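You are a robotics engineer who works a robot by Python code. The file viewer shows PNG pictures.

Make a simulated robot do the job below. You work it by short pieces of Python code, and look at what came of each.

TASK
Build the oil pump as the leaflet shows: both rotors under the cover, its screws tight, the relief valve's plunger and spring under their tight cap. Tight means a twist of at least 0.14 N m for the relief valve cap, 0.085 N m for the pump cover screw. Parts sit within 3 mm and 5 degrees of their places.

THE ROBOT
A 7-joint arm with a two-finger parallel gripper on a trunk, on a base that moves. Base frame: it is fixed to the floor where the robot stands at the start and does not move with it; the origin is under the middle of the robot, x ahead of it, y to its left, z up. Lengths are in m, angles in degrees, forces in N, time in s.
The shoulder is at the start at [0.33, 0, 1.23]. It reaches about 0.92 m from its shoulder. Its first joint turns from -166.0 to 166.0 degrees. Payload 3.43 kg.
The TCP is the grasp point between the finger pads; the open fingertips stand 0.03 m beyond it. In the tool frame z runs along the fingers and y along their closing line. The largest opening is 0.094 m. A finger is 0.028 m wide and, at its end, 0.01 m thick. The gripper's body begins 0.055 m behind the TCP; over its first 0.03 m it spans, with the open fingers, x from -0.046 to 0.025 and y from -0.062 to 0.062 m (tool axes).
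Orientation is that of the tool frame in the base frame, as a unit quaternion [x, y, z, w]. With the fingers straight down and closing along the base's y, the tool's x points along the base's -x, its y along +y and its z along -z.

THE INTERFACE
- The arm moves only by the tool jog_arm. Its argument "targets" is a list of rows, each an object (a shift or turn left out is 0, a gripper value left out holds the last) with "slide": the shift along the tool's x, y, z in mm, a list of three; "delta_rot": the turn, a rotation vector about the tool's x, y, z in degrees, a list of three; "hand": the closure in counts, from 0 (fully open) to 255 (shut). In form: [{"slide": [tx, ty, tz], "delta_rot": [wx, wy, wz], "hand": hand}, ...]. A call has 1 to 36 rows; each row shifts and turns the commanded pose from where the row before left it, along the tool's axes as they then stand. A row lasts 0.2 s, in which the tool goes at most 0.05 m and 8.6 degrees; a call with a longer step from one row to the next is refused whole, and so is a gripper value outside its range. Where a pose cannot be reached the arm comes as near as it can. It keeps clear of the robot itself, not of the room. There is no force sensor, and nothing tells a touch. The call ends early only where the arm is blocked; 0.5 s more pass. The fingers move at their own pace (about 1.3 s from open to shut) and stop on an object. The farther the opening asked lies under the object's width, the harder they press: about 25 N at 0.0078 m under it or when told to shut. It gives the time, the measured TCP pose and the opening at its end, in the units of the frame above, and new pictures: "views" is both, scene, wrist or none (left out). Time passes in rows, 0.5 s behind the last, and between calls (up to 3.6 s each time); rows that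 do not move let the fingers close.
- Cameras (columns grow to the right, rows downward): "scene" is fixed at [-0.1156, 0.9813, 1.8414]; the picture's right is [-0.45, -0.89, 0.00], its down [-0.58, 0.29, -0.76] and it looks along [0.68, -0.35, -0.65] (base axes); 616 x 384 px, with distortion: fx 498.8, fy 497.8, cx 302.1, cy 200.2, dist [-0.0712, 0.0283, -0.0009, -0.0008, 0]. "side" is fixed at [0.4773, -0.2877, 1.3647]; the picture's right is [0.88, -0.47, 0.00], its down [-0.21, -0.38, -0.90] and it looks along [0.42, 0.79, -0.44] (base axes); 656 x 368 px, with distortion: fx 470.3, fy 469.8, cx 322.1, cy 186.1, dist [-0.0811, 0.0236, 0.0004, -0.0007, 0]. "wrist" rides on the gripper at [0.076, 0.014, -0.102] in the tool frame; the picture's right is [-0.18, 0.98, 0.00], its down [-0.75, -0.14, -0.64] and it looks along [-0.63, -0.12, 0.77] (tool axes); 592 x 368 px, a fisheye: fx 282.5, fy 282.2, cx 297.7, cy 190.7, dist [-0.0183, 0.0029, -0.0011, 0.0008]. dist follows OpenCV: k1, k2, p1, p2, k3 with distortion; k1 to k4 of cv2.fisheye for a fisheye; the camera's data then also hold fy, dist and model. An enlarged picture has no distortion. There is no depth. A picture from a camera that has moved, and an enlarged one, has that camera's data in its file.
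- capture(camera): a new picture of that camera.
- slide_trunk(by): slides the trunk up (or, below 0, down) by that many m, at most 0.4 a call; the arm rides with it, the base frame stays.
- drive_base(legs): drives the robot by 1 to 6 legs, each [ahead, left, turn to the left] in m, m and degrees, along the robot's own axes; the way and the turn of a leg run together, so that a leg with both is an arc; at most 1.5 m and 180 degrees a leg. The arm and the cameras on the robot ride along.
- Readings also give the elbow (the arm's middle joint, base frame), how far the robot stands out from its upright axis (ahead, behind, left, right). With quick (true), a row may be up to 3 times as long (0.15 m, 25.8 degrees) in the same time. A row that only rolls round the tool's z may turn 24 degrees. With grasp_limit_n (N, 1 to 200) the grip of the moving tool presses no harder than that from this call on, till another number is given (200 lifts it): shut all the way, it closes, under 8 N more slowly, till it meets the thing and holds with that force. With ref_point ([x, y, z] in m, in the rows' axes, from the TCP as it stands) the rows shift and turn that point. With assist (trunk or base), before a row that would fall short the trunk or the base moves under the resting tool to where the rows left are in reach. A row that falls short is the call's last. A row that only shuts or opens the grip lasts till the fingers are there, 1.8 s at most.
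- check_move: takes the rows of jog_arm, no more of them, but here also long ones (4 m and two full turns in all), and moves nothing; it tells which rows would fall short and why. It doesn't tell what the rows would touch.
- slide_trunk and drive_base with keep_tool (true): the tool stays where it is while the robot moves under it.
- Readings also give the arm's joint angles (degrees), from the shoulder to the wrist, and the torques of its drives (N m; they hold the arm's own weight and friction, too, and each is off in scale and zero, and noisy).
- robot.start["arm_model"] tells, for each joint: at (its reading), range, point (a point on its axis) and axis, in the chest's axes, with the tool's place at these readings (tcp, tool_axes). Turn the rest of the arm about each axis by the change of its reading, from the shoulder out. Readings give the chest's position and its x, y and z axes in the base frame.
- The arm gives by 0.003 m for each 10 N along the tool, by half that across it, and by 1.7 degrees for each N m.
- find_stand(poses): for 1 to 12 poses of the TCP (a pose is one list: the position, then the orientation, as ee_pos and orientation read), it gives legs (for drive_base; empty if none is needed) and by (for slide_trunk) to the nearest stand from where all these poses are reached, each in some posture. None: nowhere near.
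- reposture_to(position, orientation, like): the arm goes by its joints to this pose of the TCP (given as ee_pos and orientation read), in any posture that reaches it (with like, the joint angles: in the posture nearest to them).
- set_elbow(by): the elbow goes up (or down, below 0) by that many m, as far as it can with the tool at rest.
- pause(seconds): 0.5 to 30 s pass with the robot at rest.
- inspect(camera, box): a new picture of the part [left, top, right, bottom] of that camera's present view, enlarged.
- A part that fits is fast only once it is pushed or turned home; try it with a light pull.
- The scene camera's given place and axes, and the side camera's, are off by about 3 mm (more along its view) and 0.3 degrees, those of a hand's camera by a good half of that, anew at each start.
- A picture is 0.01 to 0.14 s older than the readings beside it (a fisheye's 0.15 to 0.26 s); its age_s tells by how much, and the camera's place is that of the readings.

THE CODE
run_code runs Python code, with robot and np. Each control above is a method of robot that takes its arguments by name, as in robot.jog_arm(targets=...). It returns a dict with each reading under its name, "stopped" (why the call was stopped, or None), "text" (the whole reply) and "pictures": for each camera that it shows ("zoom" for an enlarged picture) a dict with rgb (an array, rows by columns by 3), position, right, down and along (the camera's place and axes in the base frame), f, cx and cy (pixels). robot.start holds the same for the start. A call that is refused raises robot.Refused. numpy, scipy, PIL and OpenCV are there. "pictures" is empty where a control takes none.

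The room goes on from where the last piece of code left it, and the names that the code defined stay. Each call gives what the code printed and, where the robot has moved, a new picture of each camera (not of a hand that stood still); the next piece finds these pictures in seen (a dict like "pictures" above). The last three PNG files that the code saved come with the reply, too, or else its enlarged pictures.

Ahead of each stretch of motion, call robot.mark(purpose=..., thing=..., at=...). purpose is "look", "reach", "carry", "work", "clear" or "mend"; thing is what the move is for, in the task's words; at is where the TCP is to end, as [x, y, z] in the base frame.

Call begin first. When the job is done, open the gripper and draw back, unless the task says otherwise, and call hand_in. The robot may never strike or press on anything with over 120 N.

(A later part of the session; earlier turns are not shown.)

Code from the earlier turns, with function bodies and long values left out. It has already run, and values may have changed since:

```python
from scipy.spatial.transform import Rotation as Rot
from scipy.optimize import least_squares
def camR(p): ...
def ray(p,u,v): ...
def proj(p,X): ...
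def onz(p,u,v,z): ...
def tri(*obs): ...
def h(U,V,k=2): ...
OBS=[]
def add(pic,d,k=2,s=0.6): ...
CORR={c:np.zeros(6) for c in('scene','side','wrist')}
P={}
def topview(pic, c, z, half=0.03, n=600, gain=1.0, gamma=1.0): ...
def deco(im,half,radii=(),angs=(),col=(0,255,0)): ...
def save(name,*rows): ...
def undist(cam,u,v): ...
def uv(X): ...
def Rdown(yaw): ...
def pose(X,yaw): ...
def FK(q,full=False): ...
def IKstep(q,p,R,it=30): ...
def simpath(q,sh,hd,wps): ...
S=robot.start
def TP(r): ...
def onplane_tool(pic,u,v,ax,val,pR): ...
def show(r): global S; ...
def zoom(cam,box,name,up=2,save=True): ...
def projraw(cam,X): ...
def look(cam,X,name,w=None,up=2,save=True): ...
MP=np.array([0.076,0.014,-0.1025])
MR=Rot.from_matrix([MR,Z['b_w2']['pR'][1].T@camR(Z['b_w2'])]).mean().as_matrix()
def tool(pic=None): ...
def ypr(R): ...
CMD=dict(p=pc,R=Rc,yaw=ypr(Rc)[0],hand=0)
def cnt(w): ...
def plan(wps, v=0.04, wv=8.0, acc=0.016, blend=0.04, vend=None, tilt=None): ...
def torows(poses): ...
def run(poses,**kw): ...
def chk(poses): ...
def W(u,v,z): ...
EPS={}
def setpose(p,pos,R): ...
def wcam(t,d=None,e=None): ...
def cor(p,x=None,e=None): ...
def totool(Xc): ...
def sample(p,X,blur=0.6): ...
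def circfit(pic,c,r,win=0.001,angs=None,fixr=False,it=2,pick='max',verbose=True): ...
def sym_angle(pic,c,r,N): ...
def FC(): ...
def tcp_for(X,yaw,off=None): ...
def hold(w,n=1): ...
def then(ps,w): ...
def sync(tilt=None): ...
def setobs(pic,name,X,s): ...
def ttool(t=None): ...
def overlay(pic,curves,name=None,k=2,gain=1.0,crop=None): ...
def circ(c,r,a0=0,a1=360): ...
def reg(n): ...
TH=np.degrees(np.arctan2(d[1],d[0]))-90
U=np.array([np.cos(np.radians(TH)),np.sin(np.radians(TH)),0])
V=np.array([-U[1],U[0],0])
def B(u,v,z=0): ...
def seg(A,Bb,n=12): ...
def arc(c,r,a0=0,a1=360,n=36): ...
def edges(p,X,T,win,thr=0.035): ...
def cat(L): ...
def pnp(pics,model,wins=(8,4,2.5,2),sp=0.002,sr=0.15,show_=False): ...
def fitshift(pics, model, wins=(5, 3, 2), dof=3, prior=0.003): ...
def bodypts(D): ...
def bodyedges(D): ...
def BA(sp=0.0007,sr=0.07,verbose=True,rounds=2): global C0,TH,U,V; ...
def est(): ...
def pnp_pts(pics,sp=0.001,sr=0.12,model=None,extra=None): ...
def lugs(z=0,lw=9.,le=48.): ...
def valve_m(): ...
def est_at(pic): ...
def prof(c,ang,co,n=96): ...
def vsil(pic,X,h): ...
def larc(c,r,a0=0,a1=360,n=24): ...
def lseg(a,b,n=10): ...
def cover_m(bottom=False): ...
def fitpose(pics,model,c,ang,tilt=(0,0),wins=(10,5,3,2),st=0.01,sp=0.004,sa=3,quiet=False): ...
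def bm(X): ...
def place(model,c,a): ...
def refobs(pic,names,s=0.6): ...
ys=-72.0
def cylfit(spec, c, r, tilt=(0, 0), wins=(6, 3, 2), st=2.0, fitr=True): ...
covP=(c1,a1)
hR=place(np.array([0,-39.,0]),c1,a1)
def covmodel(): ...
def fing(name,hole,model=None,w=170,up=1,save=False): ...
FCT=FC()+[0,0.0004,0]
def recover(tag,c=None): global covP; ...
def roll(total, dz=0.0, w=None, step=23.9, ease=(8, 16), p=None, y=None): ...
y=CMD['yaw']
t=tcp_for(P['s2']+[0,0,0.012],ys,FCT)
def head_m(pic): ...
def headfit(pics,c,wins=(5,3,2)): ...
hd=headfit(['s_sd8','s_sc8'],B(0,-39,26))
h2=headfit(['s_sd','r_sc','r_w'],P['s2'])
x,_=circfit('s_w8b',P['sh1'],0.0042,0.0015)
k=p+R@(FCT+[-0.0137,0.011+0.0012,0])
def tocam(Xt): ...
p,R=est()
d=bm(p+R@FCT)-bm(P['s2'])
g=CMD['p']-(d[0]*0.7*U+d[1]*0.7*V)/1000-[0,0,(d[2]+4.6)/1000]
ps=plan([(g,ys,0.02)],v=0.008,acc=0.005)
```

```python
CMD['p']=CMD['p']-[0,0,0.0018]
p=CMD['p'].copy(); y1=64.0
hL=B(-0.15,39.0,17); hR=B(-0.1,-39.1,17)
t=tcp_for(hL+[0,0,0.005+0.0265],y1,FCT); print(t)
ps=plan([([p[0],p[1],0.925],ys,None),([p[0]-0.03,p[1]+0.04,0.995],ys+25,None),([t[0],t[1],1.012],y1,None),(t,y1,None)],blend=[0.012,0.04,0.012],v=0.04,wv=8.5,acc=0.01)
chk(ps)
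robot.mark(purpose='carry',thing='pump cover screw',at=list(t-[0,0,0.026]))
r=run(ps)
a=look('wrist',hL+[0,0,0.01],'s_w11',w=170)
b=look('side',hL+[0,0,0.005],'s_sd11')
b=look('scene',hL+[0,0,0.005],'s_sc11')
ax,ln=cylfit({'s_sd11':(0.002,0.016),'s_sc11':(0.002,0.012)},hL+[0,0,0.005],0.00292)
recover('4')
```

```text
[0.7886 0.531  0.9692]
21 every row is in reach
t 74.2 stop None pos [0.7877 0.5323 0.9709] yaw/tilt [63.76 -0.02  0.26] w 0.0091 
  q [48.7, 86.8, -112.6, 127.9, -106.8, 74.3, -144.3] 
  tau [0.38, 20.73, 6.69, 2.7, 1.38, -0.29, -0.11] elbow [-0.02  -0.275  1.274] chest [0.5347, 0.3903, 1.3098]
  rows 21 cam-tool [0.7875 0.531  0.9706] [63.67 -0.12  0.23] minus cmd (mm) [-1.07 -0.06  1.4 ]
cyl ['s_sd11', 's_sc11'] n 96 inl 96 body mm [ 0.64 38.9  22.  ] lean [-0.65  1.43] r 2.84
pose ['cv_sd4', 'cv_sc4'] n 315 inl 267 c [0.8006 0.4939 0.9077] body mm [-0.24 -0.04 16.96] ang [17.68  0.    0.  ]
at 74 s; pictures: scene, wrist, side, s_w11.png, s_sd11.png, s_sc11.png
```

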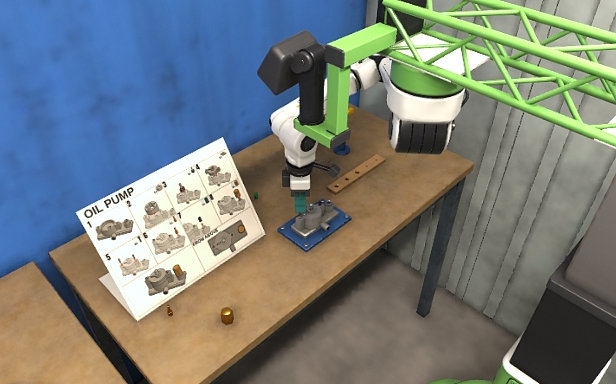

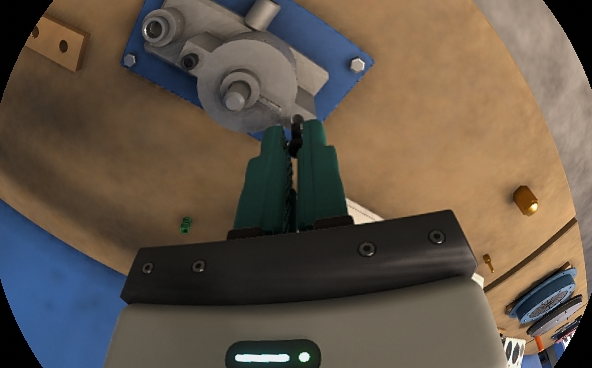

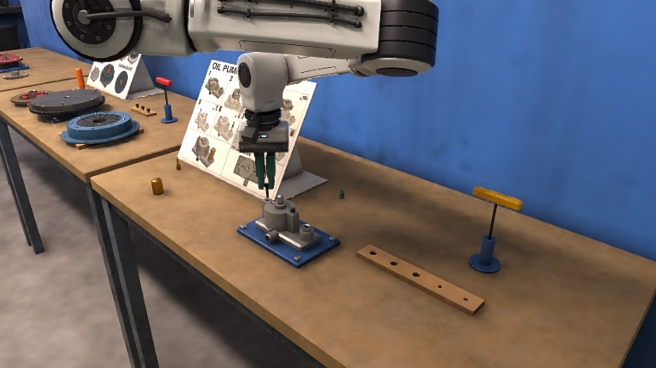

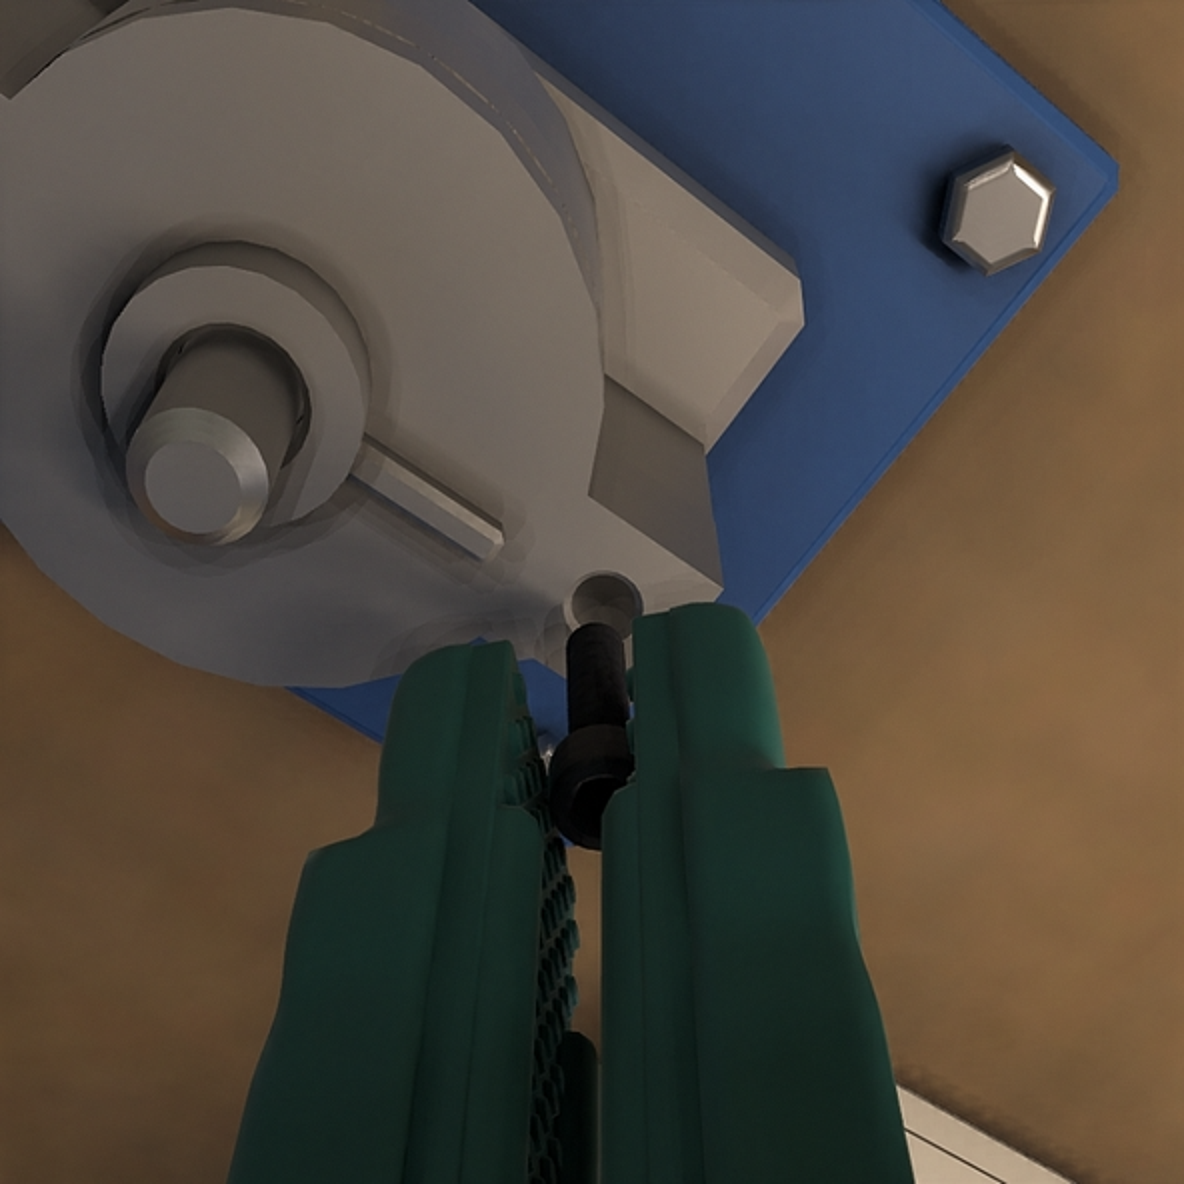

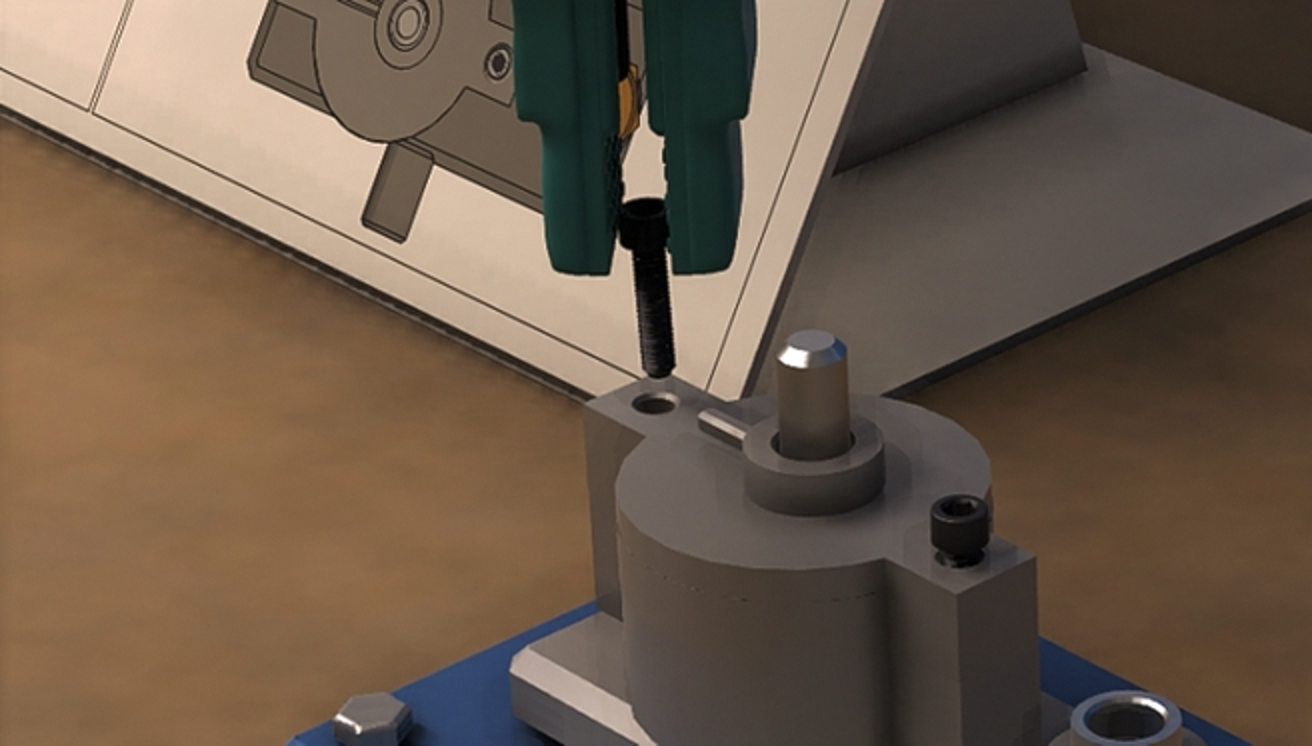

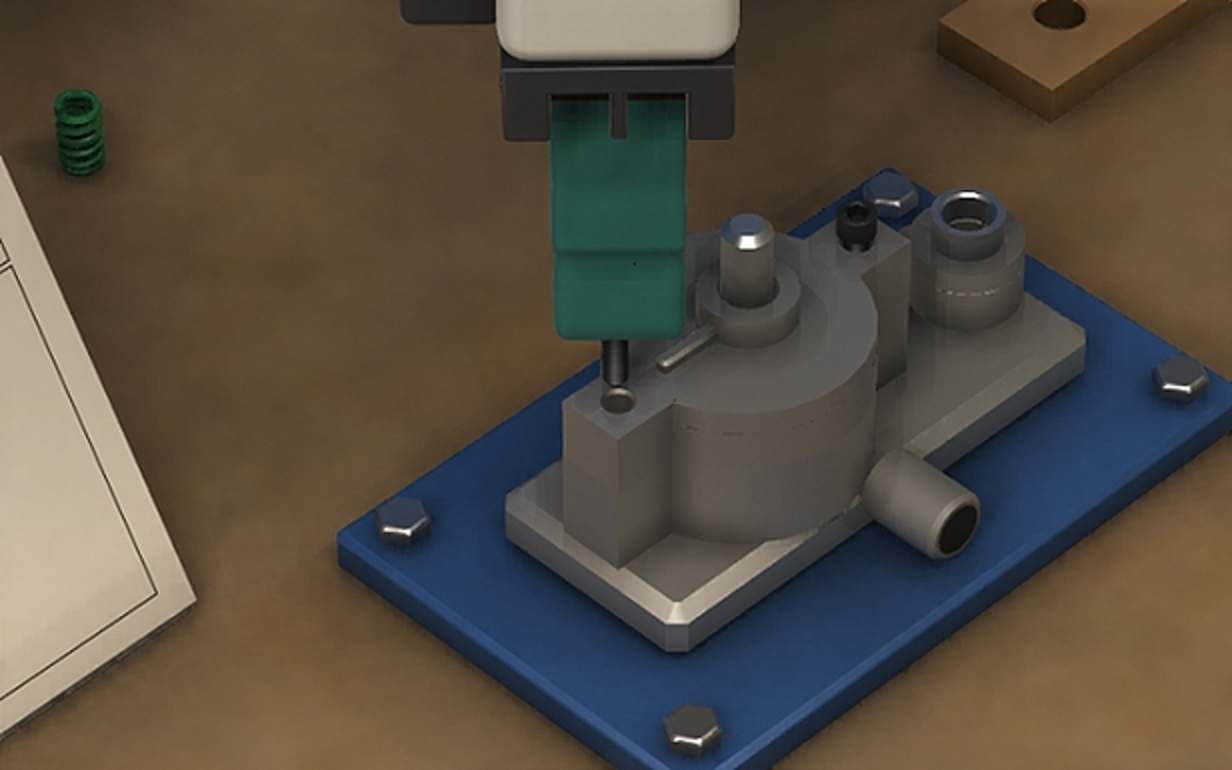

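```python
def zat(pic,U_,V_,X,k=2):
    o,d=ray(cor(pic),*h(U_,V_,k)); t=((X[:2]-o[:2])@d[:2])/(d[:2]@d[:2]); return bm(o+d*t)
axh=ax+0.03*(np.radians(ln[0])*U+np.radians(ln[1])*V)
print('head top',zat('s_sd11',643,207,axh)); print('tip',zat('s_sd11',658,370,ax))
R=Rdown(y1).as_matrix()
print('finger corners',zat('s_sd11',610,274,axh+R@[0.0137,0.0058,0]),zat('s_sd11',674,275,axh+R@[0.0137,-0.0058,0]))
print('scene finger',zat('s_sc11',620,340,axh+R@[0,0.013,0]))
pnp_pts('s_w11',model=covmodel(),sp=0.0012); p,R=est(); print('fingers',bm(p+R@FCT))
X,r_=tri((cor('s_sd11'),*h(704,411)),(cor('s_sc11'),*h(663,361)),(cor('s_w11'),*h(490,544)));print('rib end',bm(X),r_)
save('t2',[overlay(n,[np.array([B(-1.5,26.5,17),B(-1.5,26.5,19.5),B(1.5,26.5,19.5),B(1.5,12,19.5),B(-1.5,12,19.5),B(-1.5,26.5,19.5)]),circ(p+R@FCT,0.014)],k=k,gain=1.5,crop=(B(0,30,30),400)) for n,k in(('s_sc11',8),('s_sd11',6))])
```

```text
head top [ 0.0202 39.8699 54.5971]
tip [ 0.5876 38.9419 23.2758]
finger corners [-12.9625  33.4429  48.5823] [-5.191  25.9111 48.2478]
scene finger [-9.9929 47.7132 47.3042]
pnp ['s_w11'] n 104 rms 0.5 eps [ 0.7   0.   -0.57] [-0.039 -0.047 -0.047]
fingers [-0.4502 39.023  49.3319]
rib end [-0.7897 25.1042 20.6701] [0.00013983384267485583, 0.00013270868537282416, 0.00017741023489958722]
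at 74 s; pictures: t2.png
```

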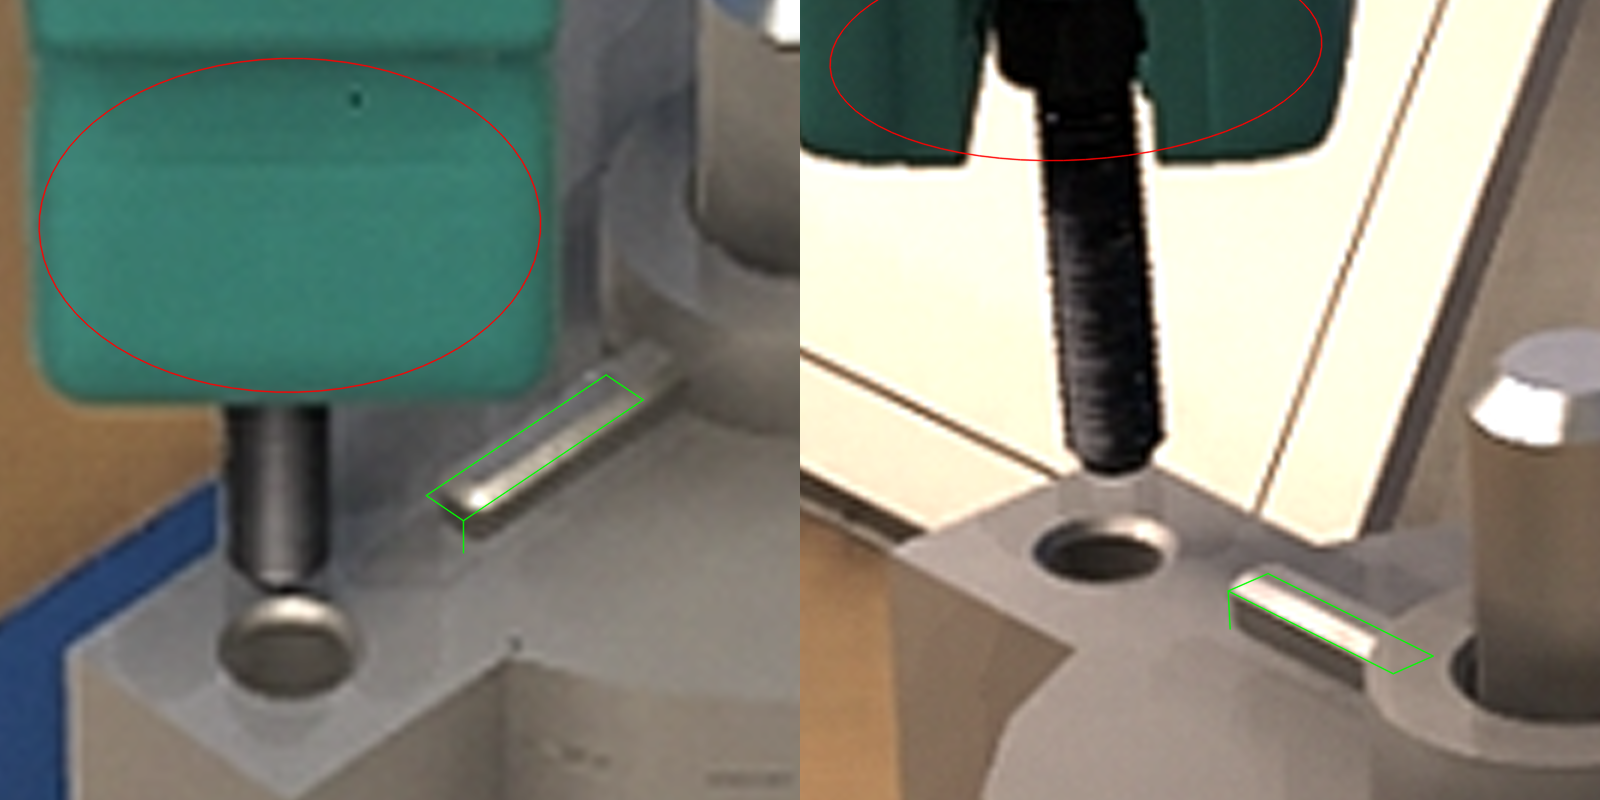

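```python
p=CMD['p']+(-0.45*U-0.15*V)/1000
ps=[(p-[0,0,d/1000],y1,None) for d in (1.5,4,6.5,10,14,18,22,24.5,25.6)]
r=run(ps)
b=look('side',hL+[0,0,0.005],'s_sd12')
a=look('wrist',hL+[0,0,0.01],'s_w12',w=170)
pnp_pts('s_w12',model=covmodel(),sp=0.0012); p,R=est(); print('fingers',bm(p+R@FCT))
recover('5')
```

```text
t 76.4 stop None pos [0.7892 0.5318 0.9436] yaw/tilt [63.76 -0.18  0.29] w 0.0091 
  q [48.3, 84.7, -115.7, 126.0, -109.9, 72.6, -144.5] 
  tau [0.34, 21.48, 6.73, 2.66, 0.92, -0.05, -0.07] elbow [-0.017 -0.274  1.26 ] chest [0.5347, 0.3903, 1.3098]
  rows 9 cam-tool [0.7884 0.5313 0.9445] [63.7  -0.12  0.19] minus cmd (mm) [0.26 0.51 0.92]
pnp ['s_w12'] n 76 rms 0.55 eps [-0.54 -0.92  0.07] [-0.022 -0.007 -0.036]
fingers [-0.9903 38.5665 23.8671]
pose ['cv_sd5', 'cv_sc5'] n 251 inl 209 c [0.8013 0.4941 0.9078] body mm [ 0.44 -0.12 17.  ] ang [16.38 -0.    0.  ]
at 76 s; pictures: scene, wrist, side, s_sd12.png, s_w12.png
```

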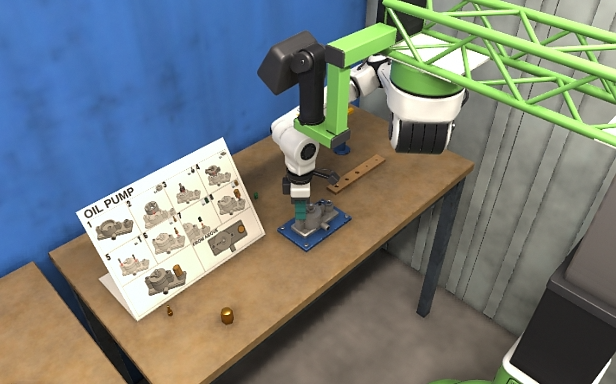

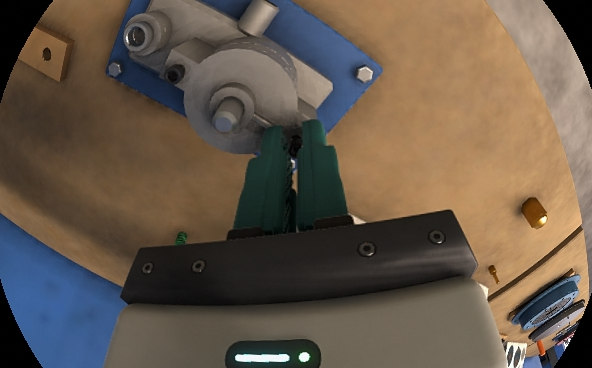

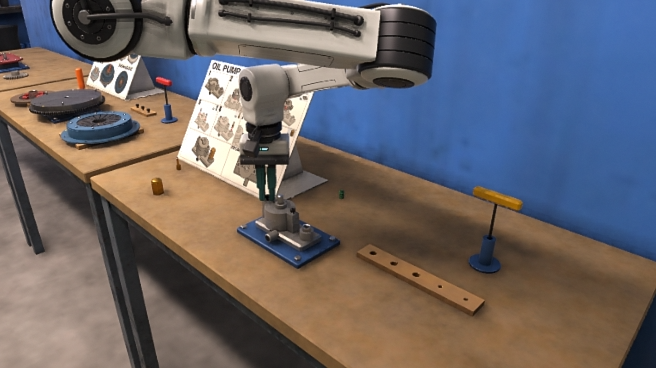

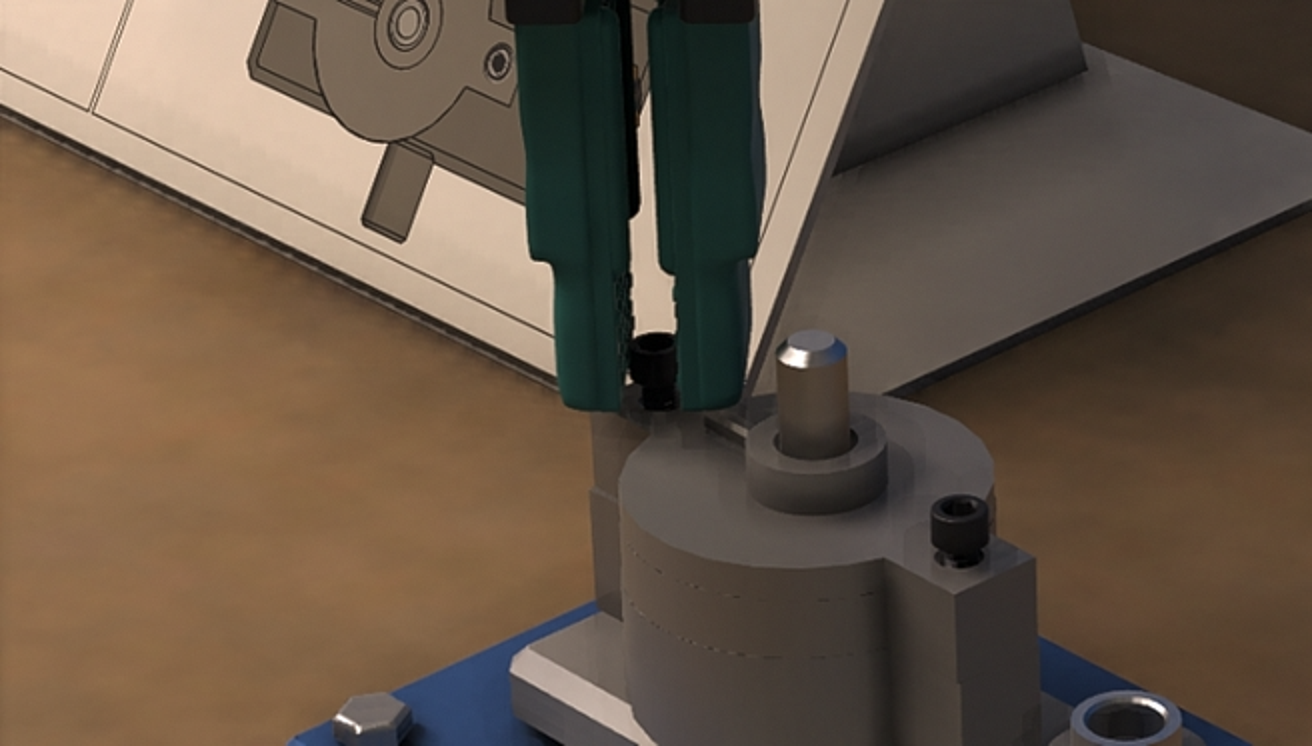

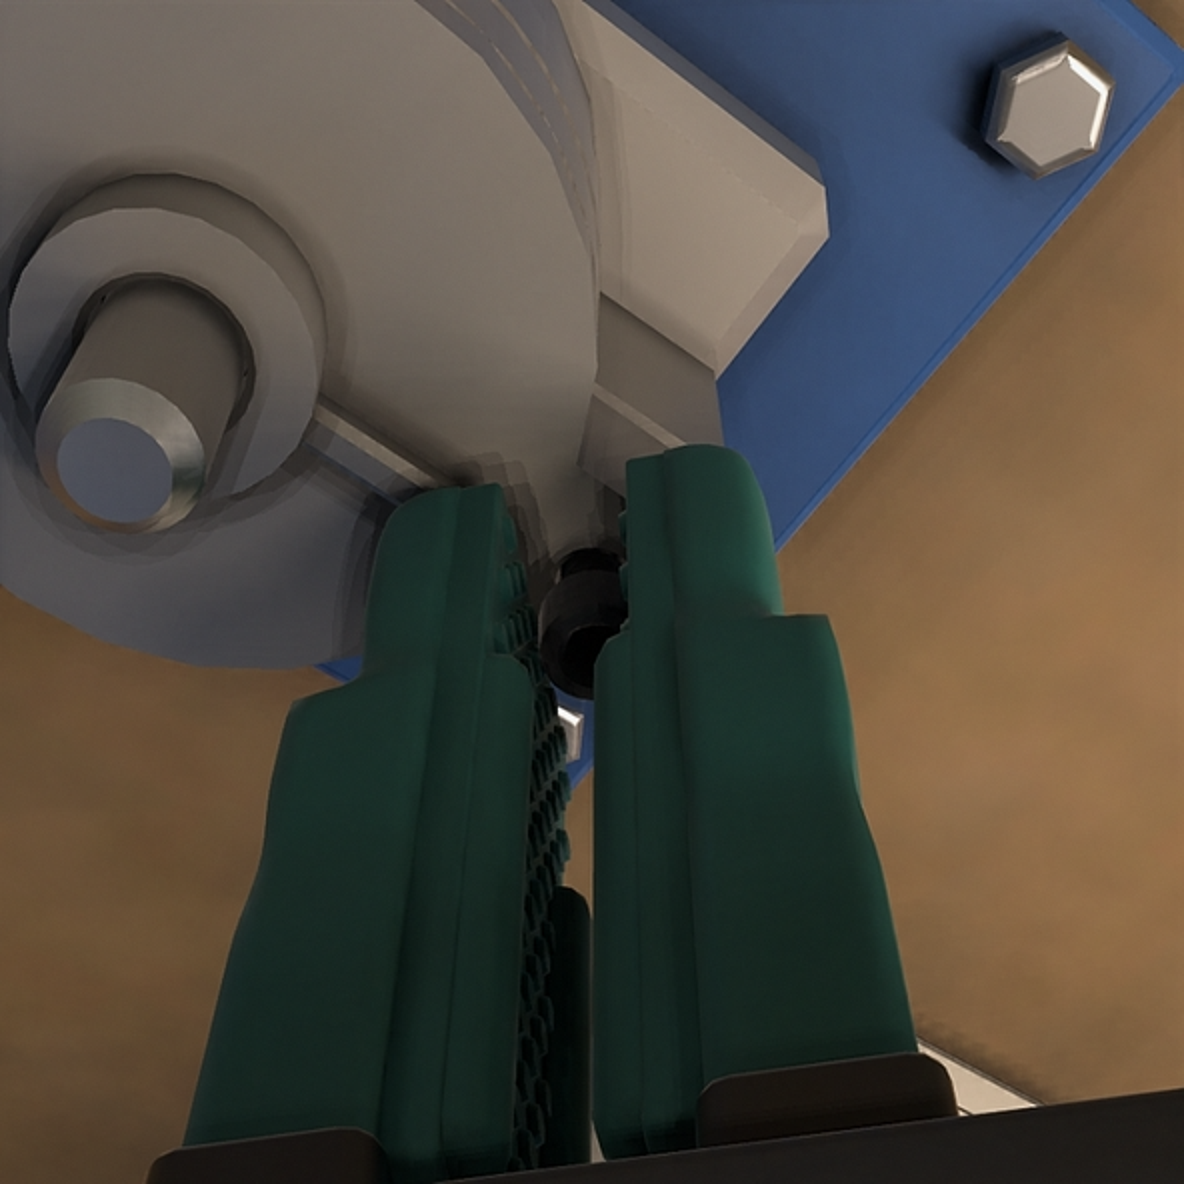

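```python
EPS.pop(S['clock'],None)
add('s_w12',dict(boltA=(1053,110)),s=1.5)
a=look('wrist',B(0,-60,5),'s_w12b',w=170,save=False)
pnp_pts(['s_w12','s_w12b'],model=covmodel()+valve_m(),sp=0.0012); p,R=est(); print('fingers',bm(p+R@FCT),ypr(R))
print('cover holes',bm(place(np.array([0,39.,0]),*covP)),bm(place(np.array([0,-39.,0]),*covP)))
hd=headfit(['s_sd12','s_w12'],B(0.5,39,28))
b=look('scene',hL+[0,0,0.005],'s_sc12',save=False)
cv=[circ(B(0,39,27.6),0.0048),circ(B(0,39,21.6),0.005),circ(place(np.array([0,39.,0]),*covP),0.0042)]
save('t2',[overlay(n,cv,k=k,gain=2.5,crop=(B(0,39,20),330)) for n,k in(('s_sc12',6),('s_sd12',7),('s_w12',5))])
```

```text
pnp ['s_w12', 's_w12b'] n 200 rms 0.46 eps [-0.07 -1.   -0.06] [ 0.06  -0.09  -0.042]
fingers [-0.3222 38.4637 23.8988] [63.6549 -0.2178  0.132 ]
cover holes [ 1.3508 38.8668 16.9997] [ -0.4631 -39.1121  16.9982]
head ['s_sd12', 's_w12'] inl 56 / 62 body mm [ 1.09 39.21 28.09]
at 76 s; pictures: t2.png
```

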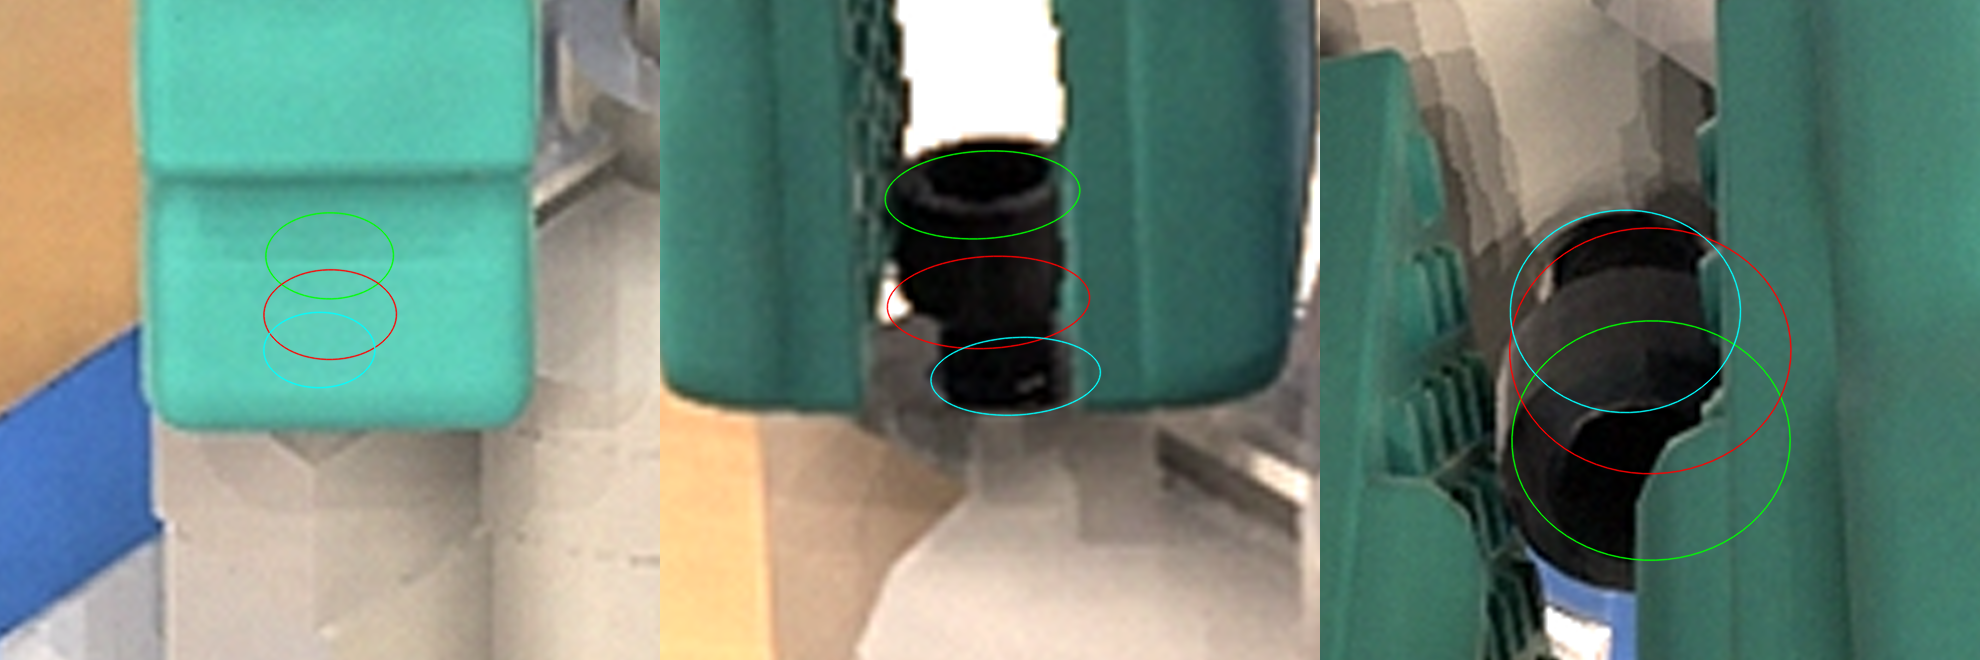

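```python
p=CMD['p']+(-0.2*U+0.1*V)/1000+[0,0,0.0012]
robot.mark(purpose='work',thing='pump cover screw',at=list(p))
r=run([(CMD['p'].copy(),y1,0.015),(p,y1,0.015),(p,y1,0.015)])
b=look('side',hL+[0,0,0.005],'s_sd13')
a=look('wrist',hL+[0,0,0.01],'s_w13',w=170)
recover('6')
a=look('wrist',B(0,-60,5),'s_w13b',w=170,save=False)
pnp_pts(['s_w13','s_w13b'],model=covmodel()+valve_m(),sp=0.0012); p,R=est(); print('fingers',bm(p+R@FCT),ypr(R))
hd=headfit(['s_sd13','s_w13'],B(0.5,39,27))
```

```text
t 77.6 stop None pos [0.7887 0.531  0.9456] yaw/tilt [63.76 -0.02  0.26] w 0.0151 
  q [48.3, 84.8, -115.6, 126.0, -109.8, 72.7, -144.6] 
  tau [0.83, 21.79, 6.54, 2.81, 1.31, -0.18, -0.09] elbow [-0.016 -0.275  1.258] chest [0.5347, 0.3903, 1.3098]
  rows 3 cam-tool [0.7878 0.5298 0.9453] [63.69 -0.1   0.24] minus cmd (mm) [-0.12 -1.03  0.47]
pose ['cv_sd6', 'cv_sc6'] n 256 inl 206 c [0.8012 0.4941 0.9078] body mm [ 0.39 -0.12 16.99] ang [16.48 -0.    0.  ]
pnp ['s_w13', 's_w13b'] n 204 rms 0.48 eps [ 0.8   0.43 -0.95] [ 0.046 -0.099 -0.019]
fingers [-0.1264 38.2999 23.7454] [63.6732 -0.1824  0.1695]
head ['s_sd13', 's_w13'] inl 58 / 93 body mm [-0.04 39.07 26.85]
at 78 s; pictures: scene, wrist, side, s_sd13.png, s_w13.png
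```

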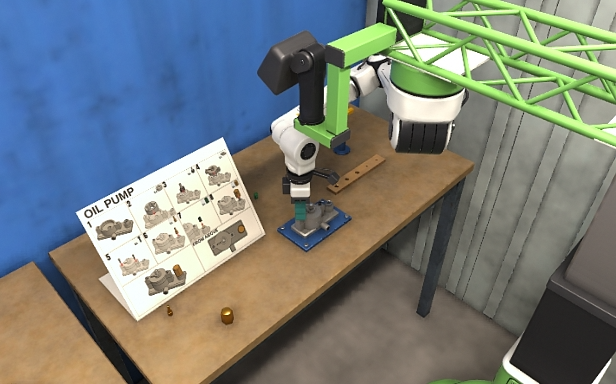

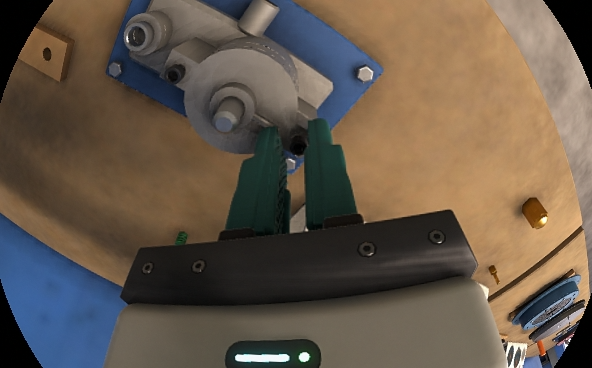

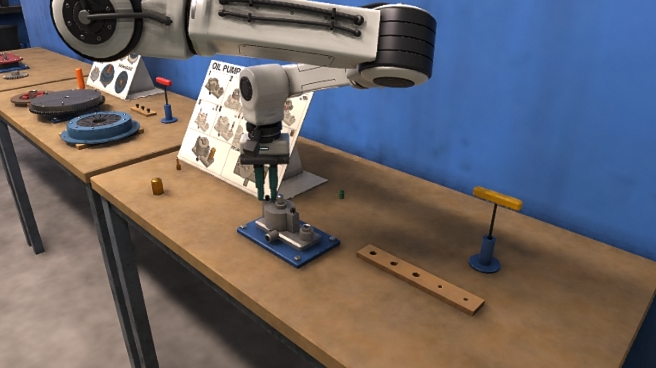

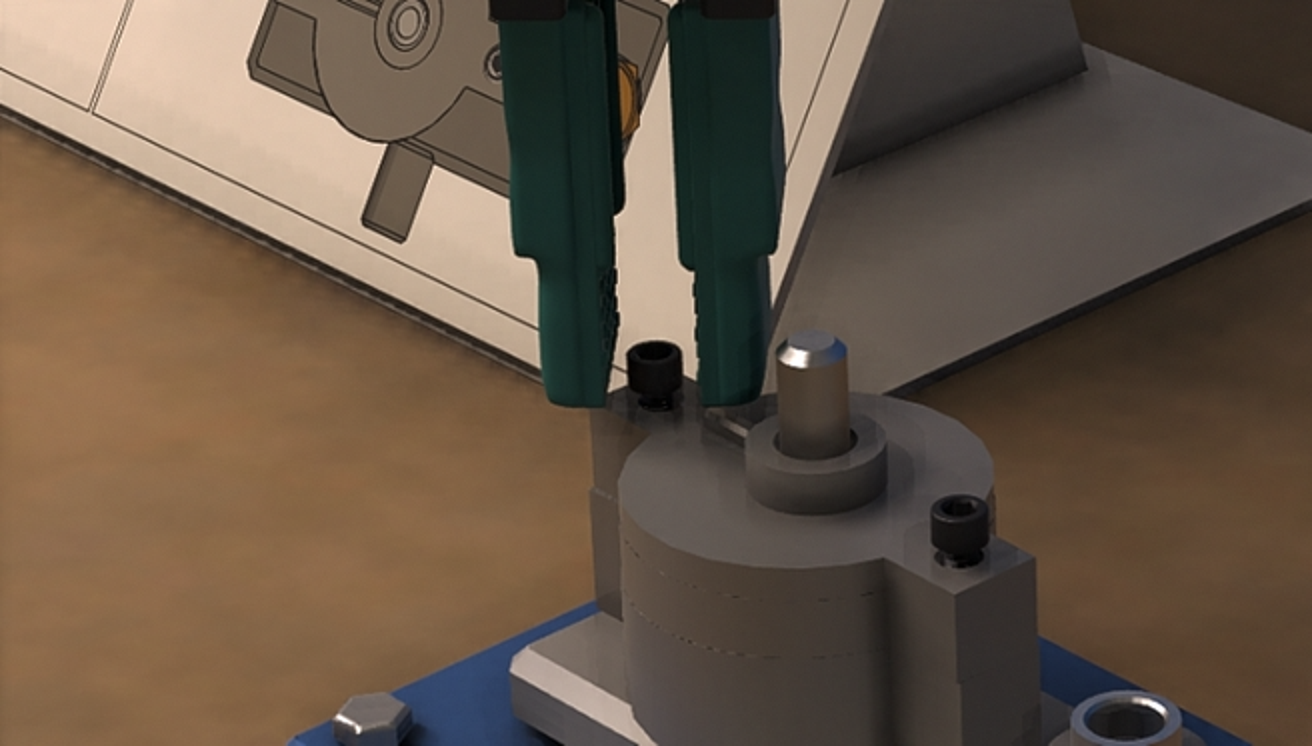

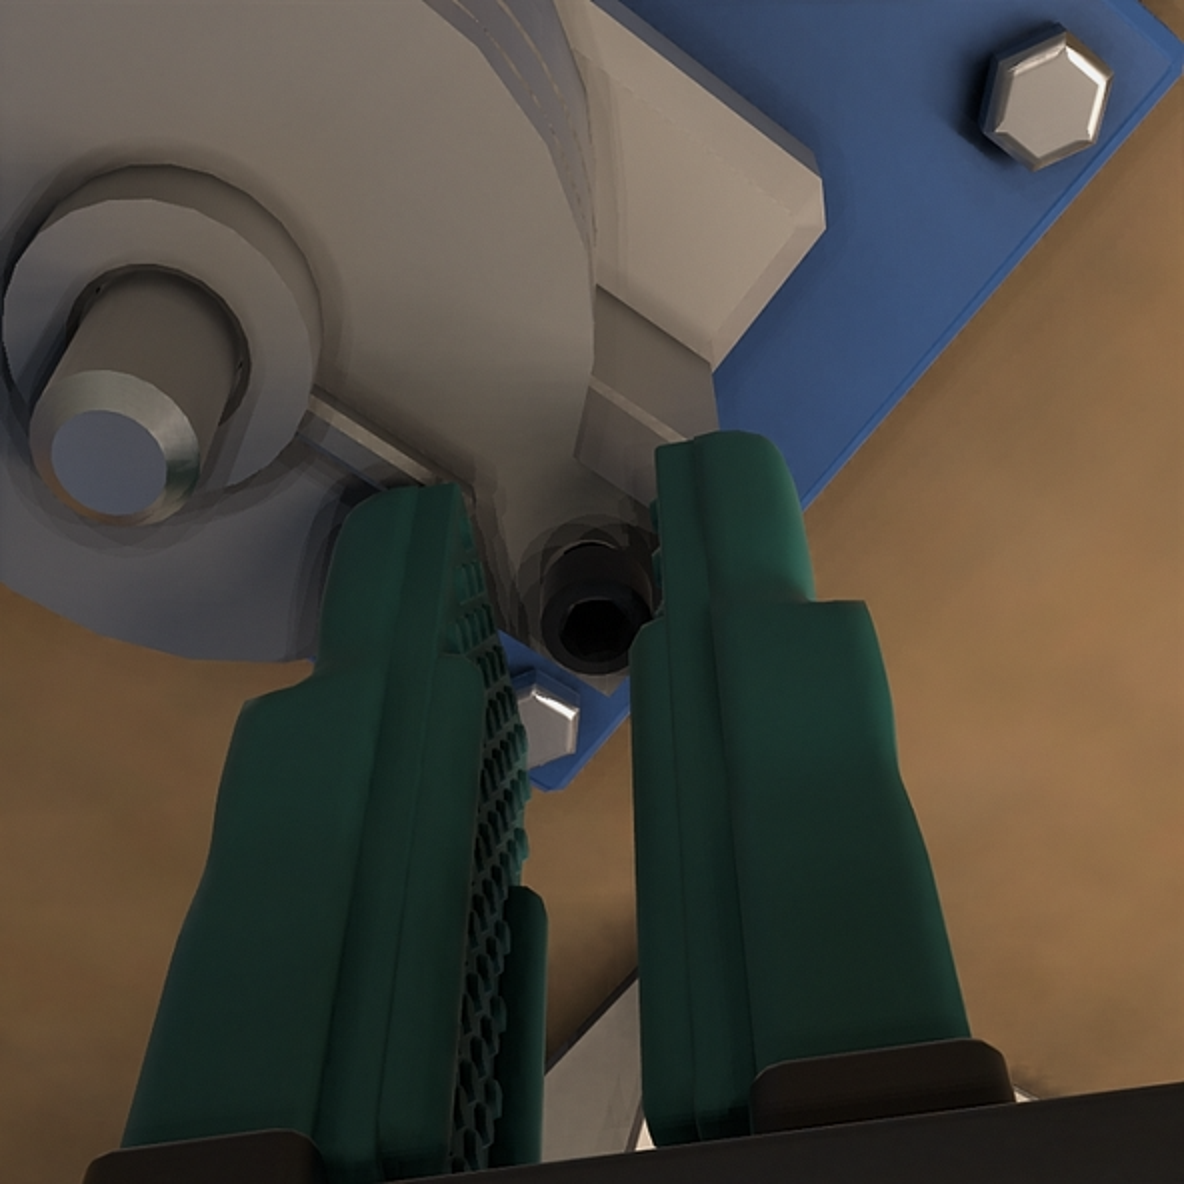

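```python
p=CMD['p']+0.0003*V
ps=[(p,y1,0.0),(p,y1,0.0)]
ps=[(CMD['p'].copy(),y1,0.0),(p-[0,0,0.0008],y1,None)]+roll(320,0.0008,p=p-[0,0,0.0008]); chk(ps)
r=run(ps)
a=look('wrist',hL+[0,0,0.005],'s_w14',w=120)
b=look('scene',hL+[0,0,0.005],'s_sc14')
recover('7')
```

```text
18 every row is in reach
t 82.1 stop None pos [0.7875 0.5312 0.9442] yaw/tilt [103.49  -0.07  -0.09] w 0.0086 
  q [62.7, 52.8, -98.9, 127.6, -125.2, 105.6, 156.7] 
  tau [1.74, 15.2, 5.21, 3.54, 1.04, -0.14, -0.14] elbow [-0.12  -0.263  1.083] chest [0.5346, 0.3888, 1.3096]
  rows 18 cam-tool [0.7884 0.5309 0.9441] [103.5   -0.15  -0.08] minus cmd (mm) [ 0.59 -0.23  0.91]
pose ['cv_sd7', 'cv_sc7'] n 228 inl 192 c [0.8012 0.4941 0.9077] body mm [ 0.38 -0.07 16.96] ang [16.6  0.   0. ]
at 82 s; pictures: scene, wrist, side, s_w14.png, s_sc14.png
```

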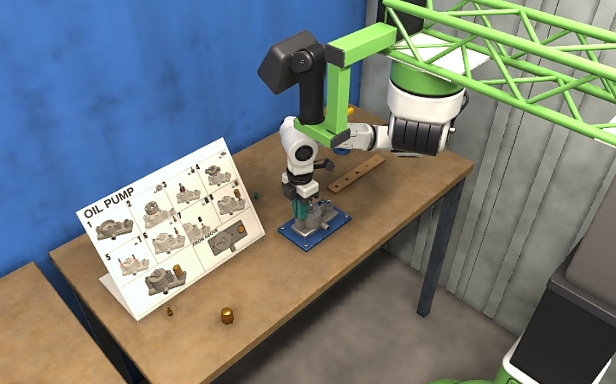

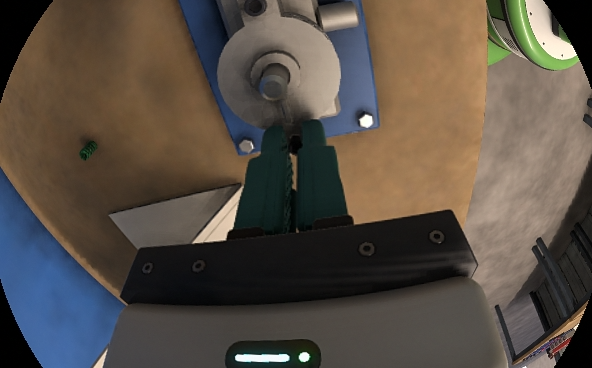

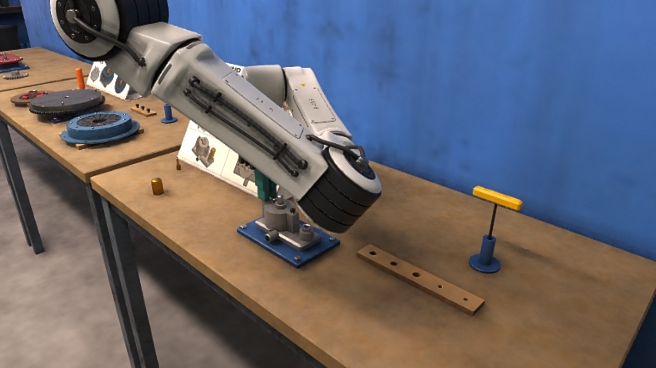

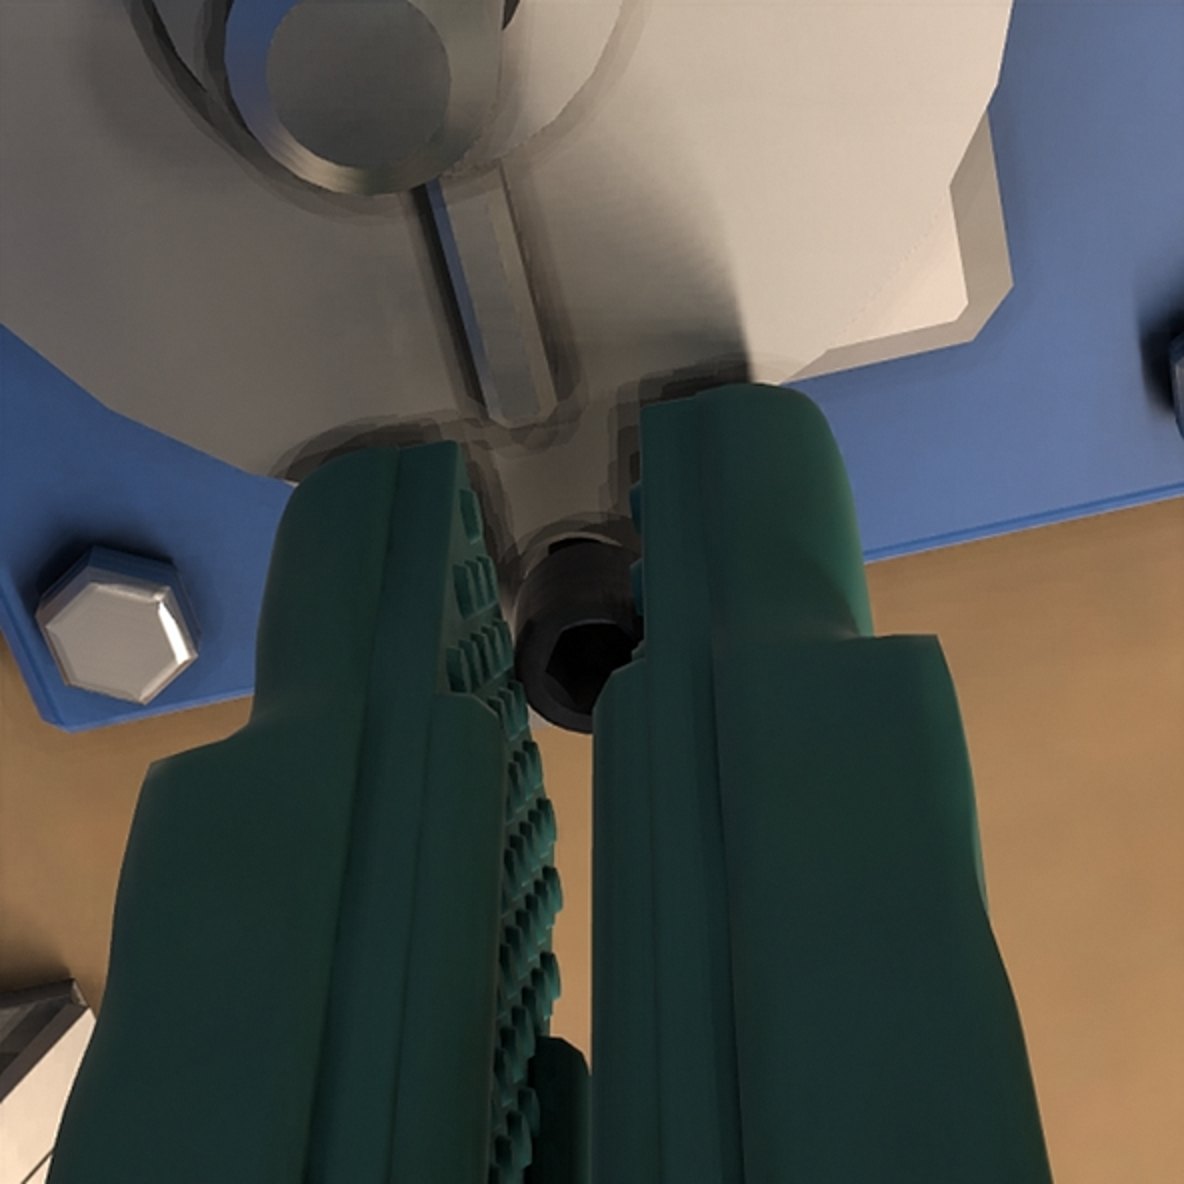

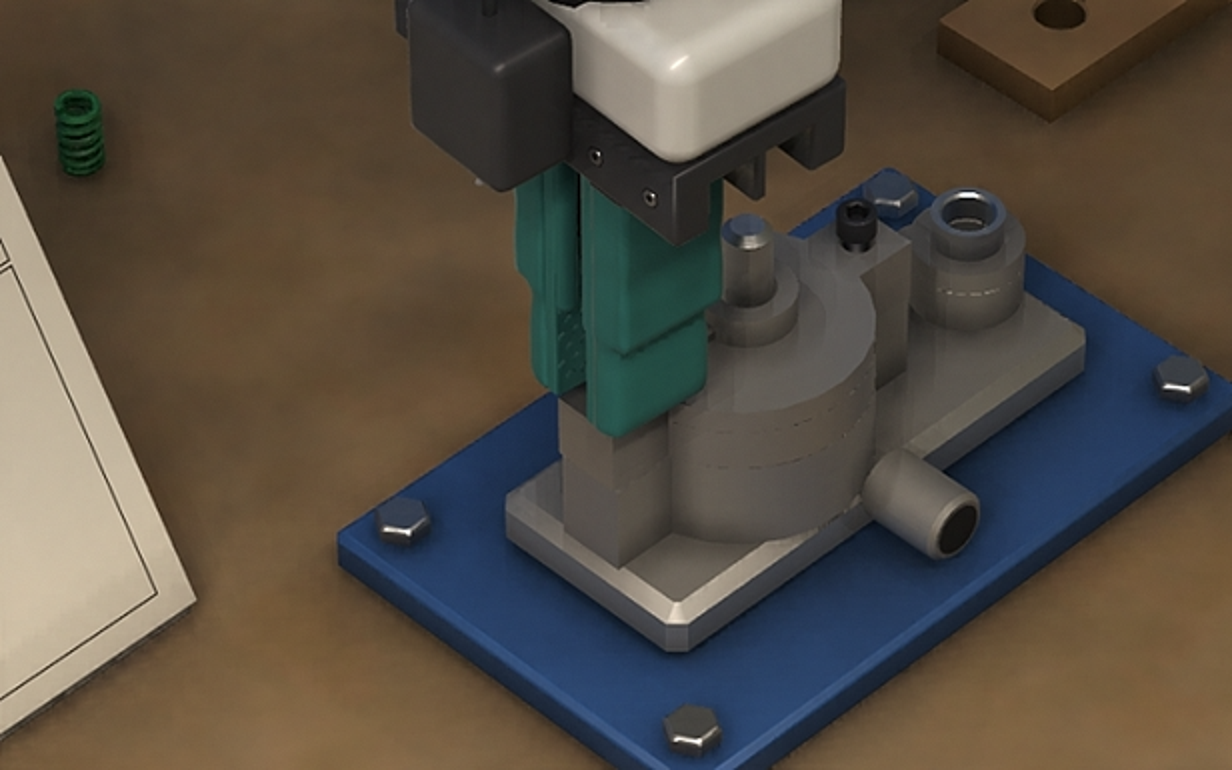

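```python
ks=P['kstand']; print(ks,bm(ks))
a=look('side',ks+[0,0,0.045],'k_sd2')
b=look('scene',ks+[0,0,0.03],'k_sc2')
ax,ln=cylfit({'k_sd':(0.004,0.065),'k_sc':(0.008,0.06)},ks,0.0027,wins=(6,3,2))
```

```text
[1.1013 0.2115 0.8986] [ 200.3556 -360.5545    7.8643]
cyl ['k_sd', 'k_sc'] n 96 inl 96 body mm [ 200.42 -360.49    7.86] lean [-0.02 -0.08] r 2.57
at 82 s; pictures: k_sd2.png, k_sc2.png
```

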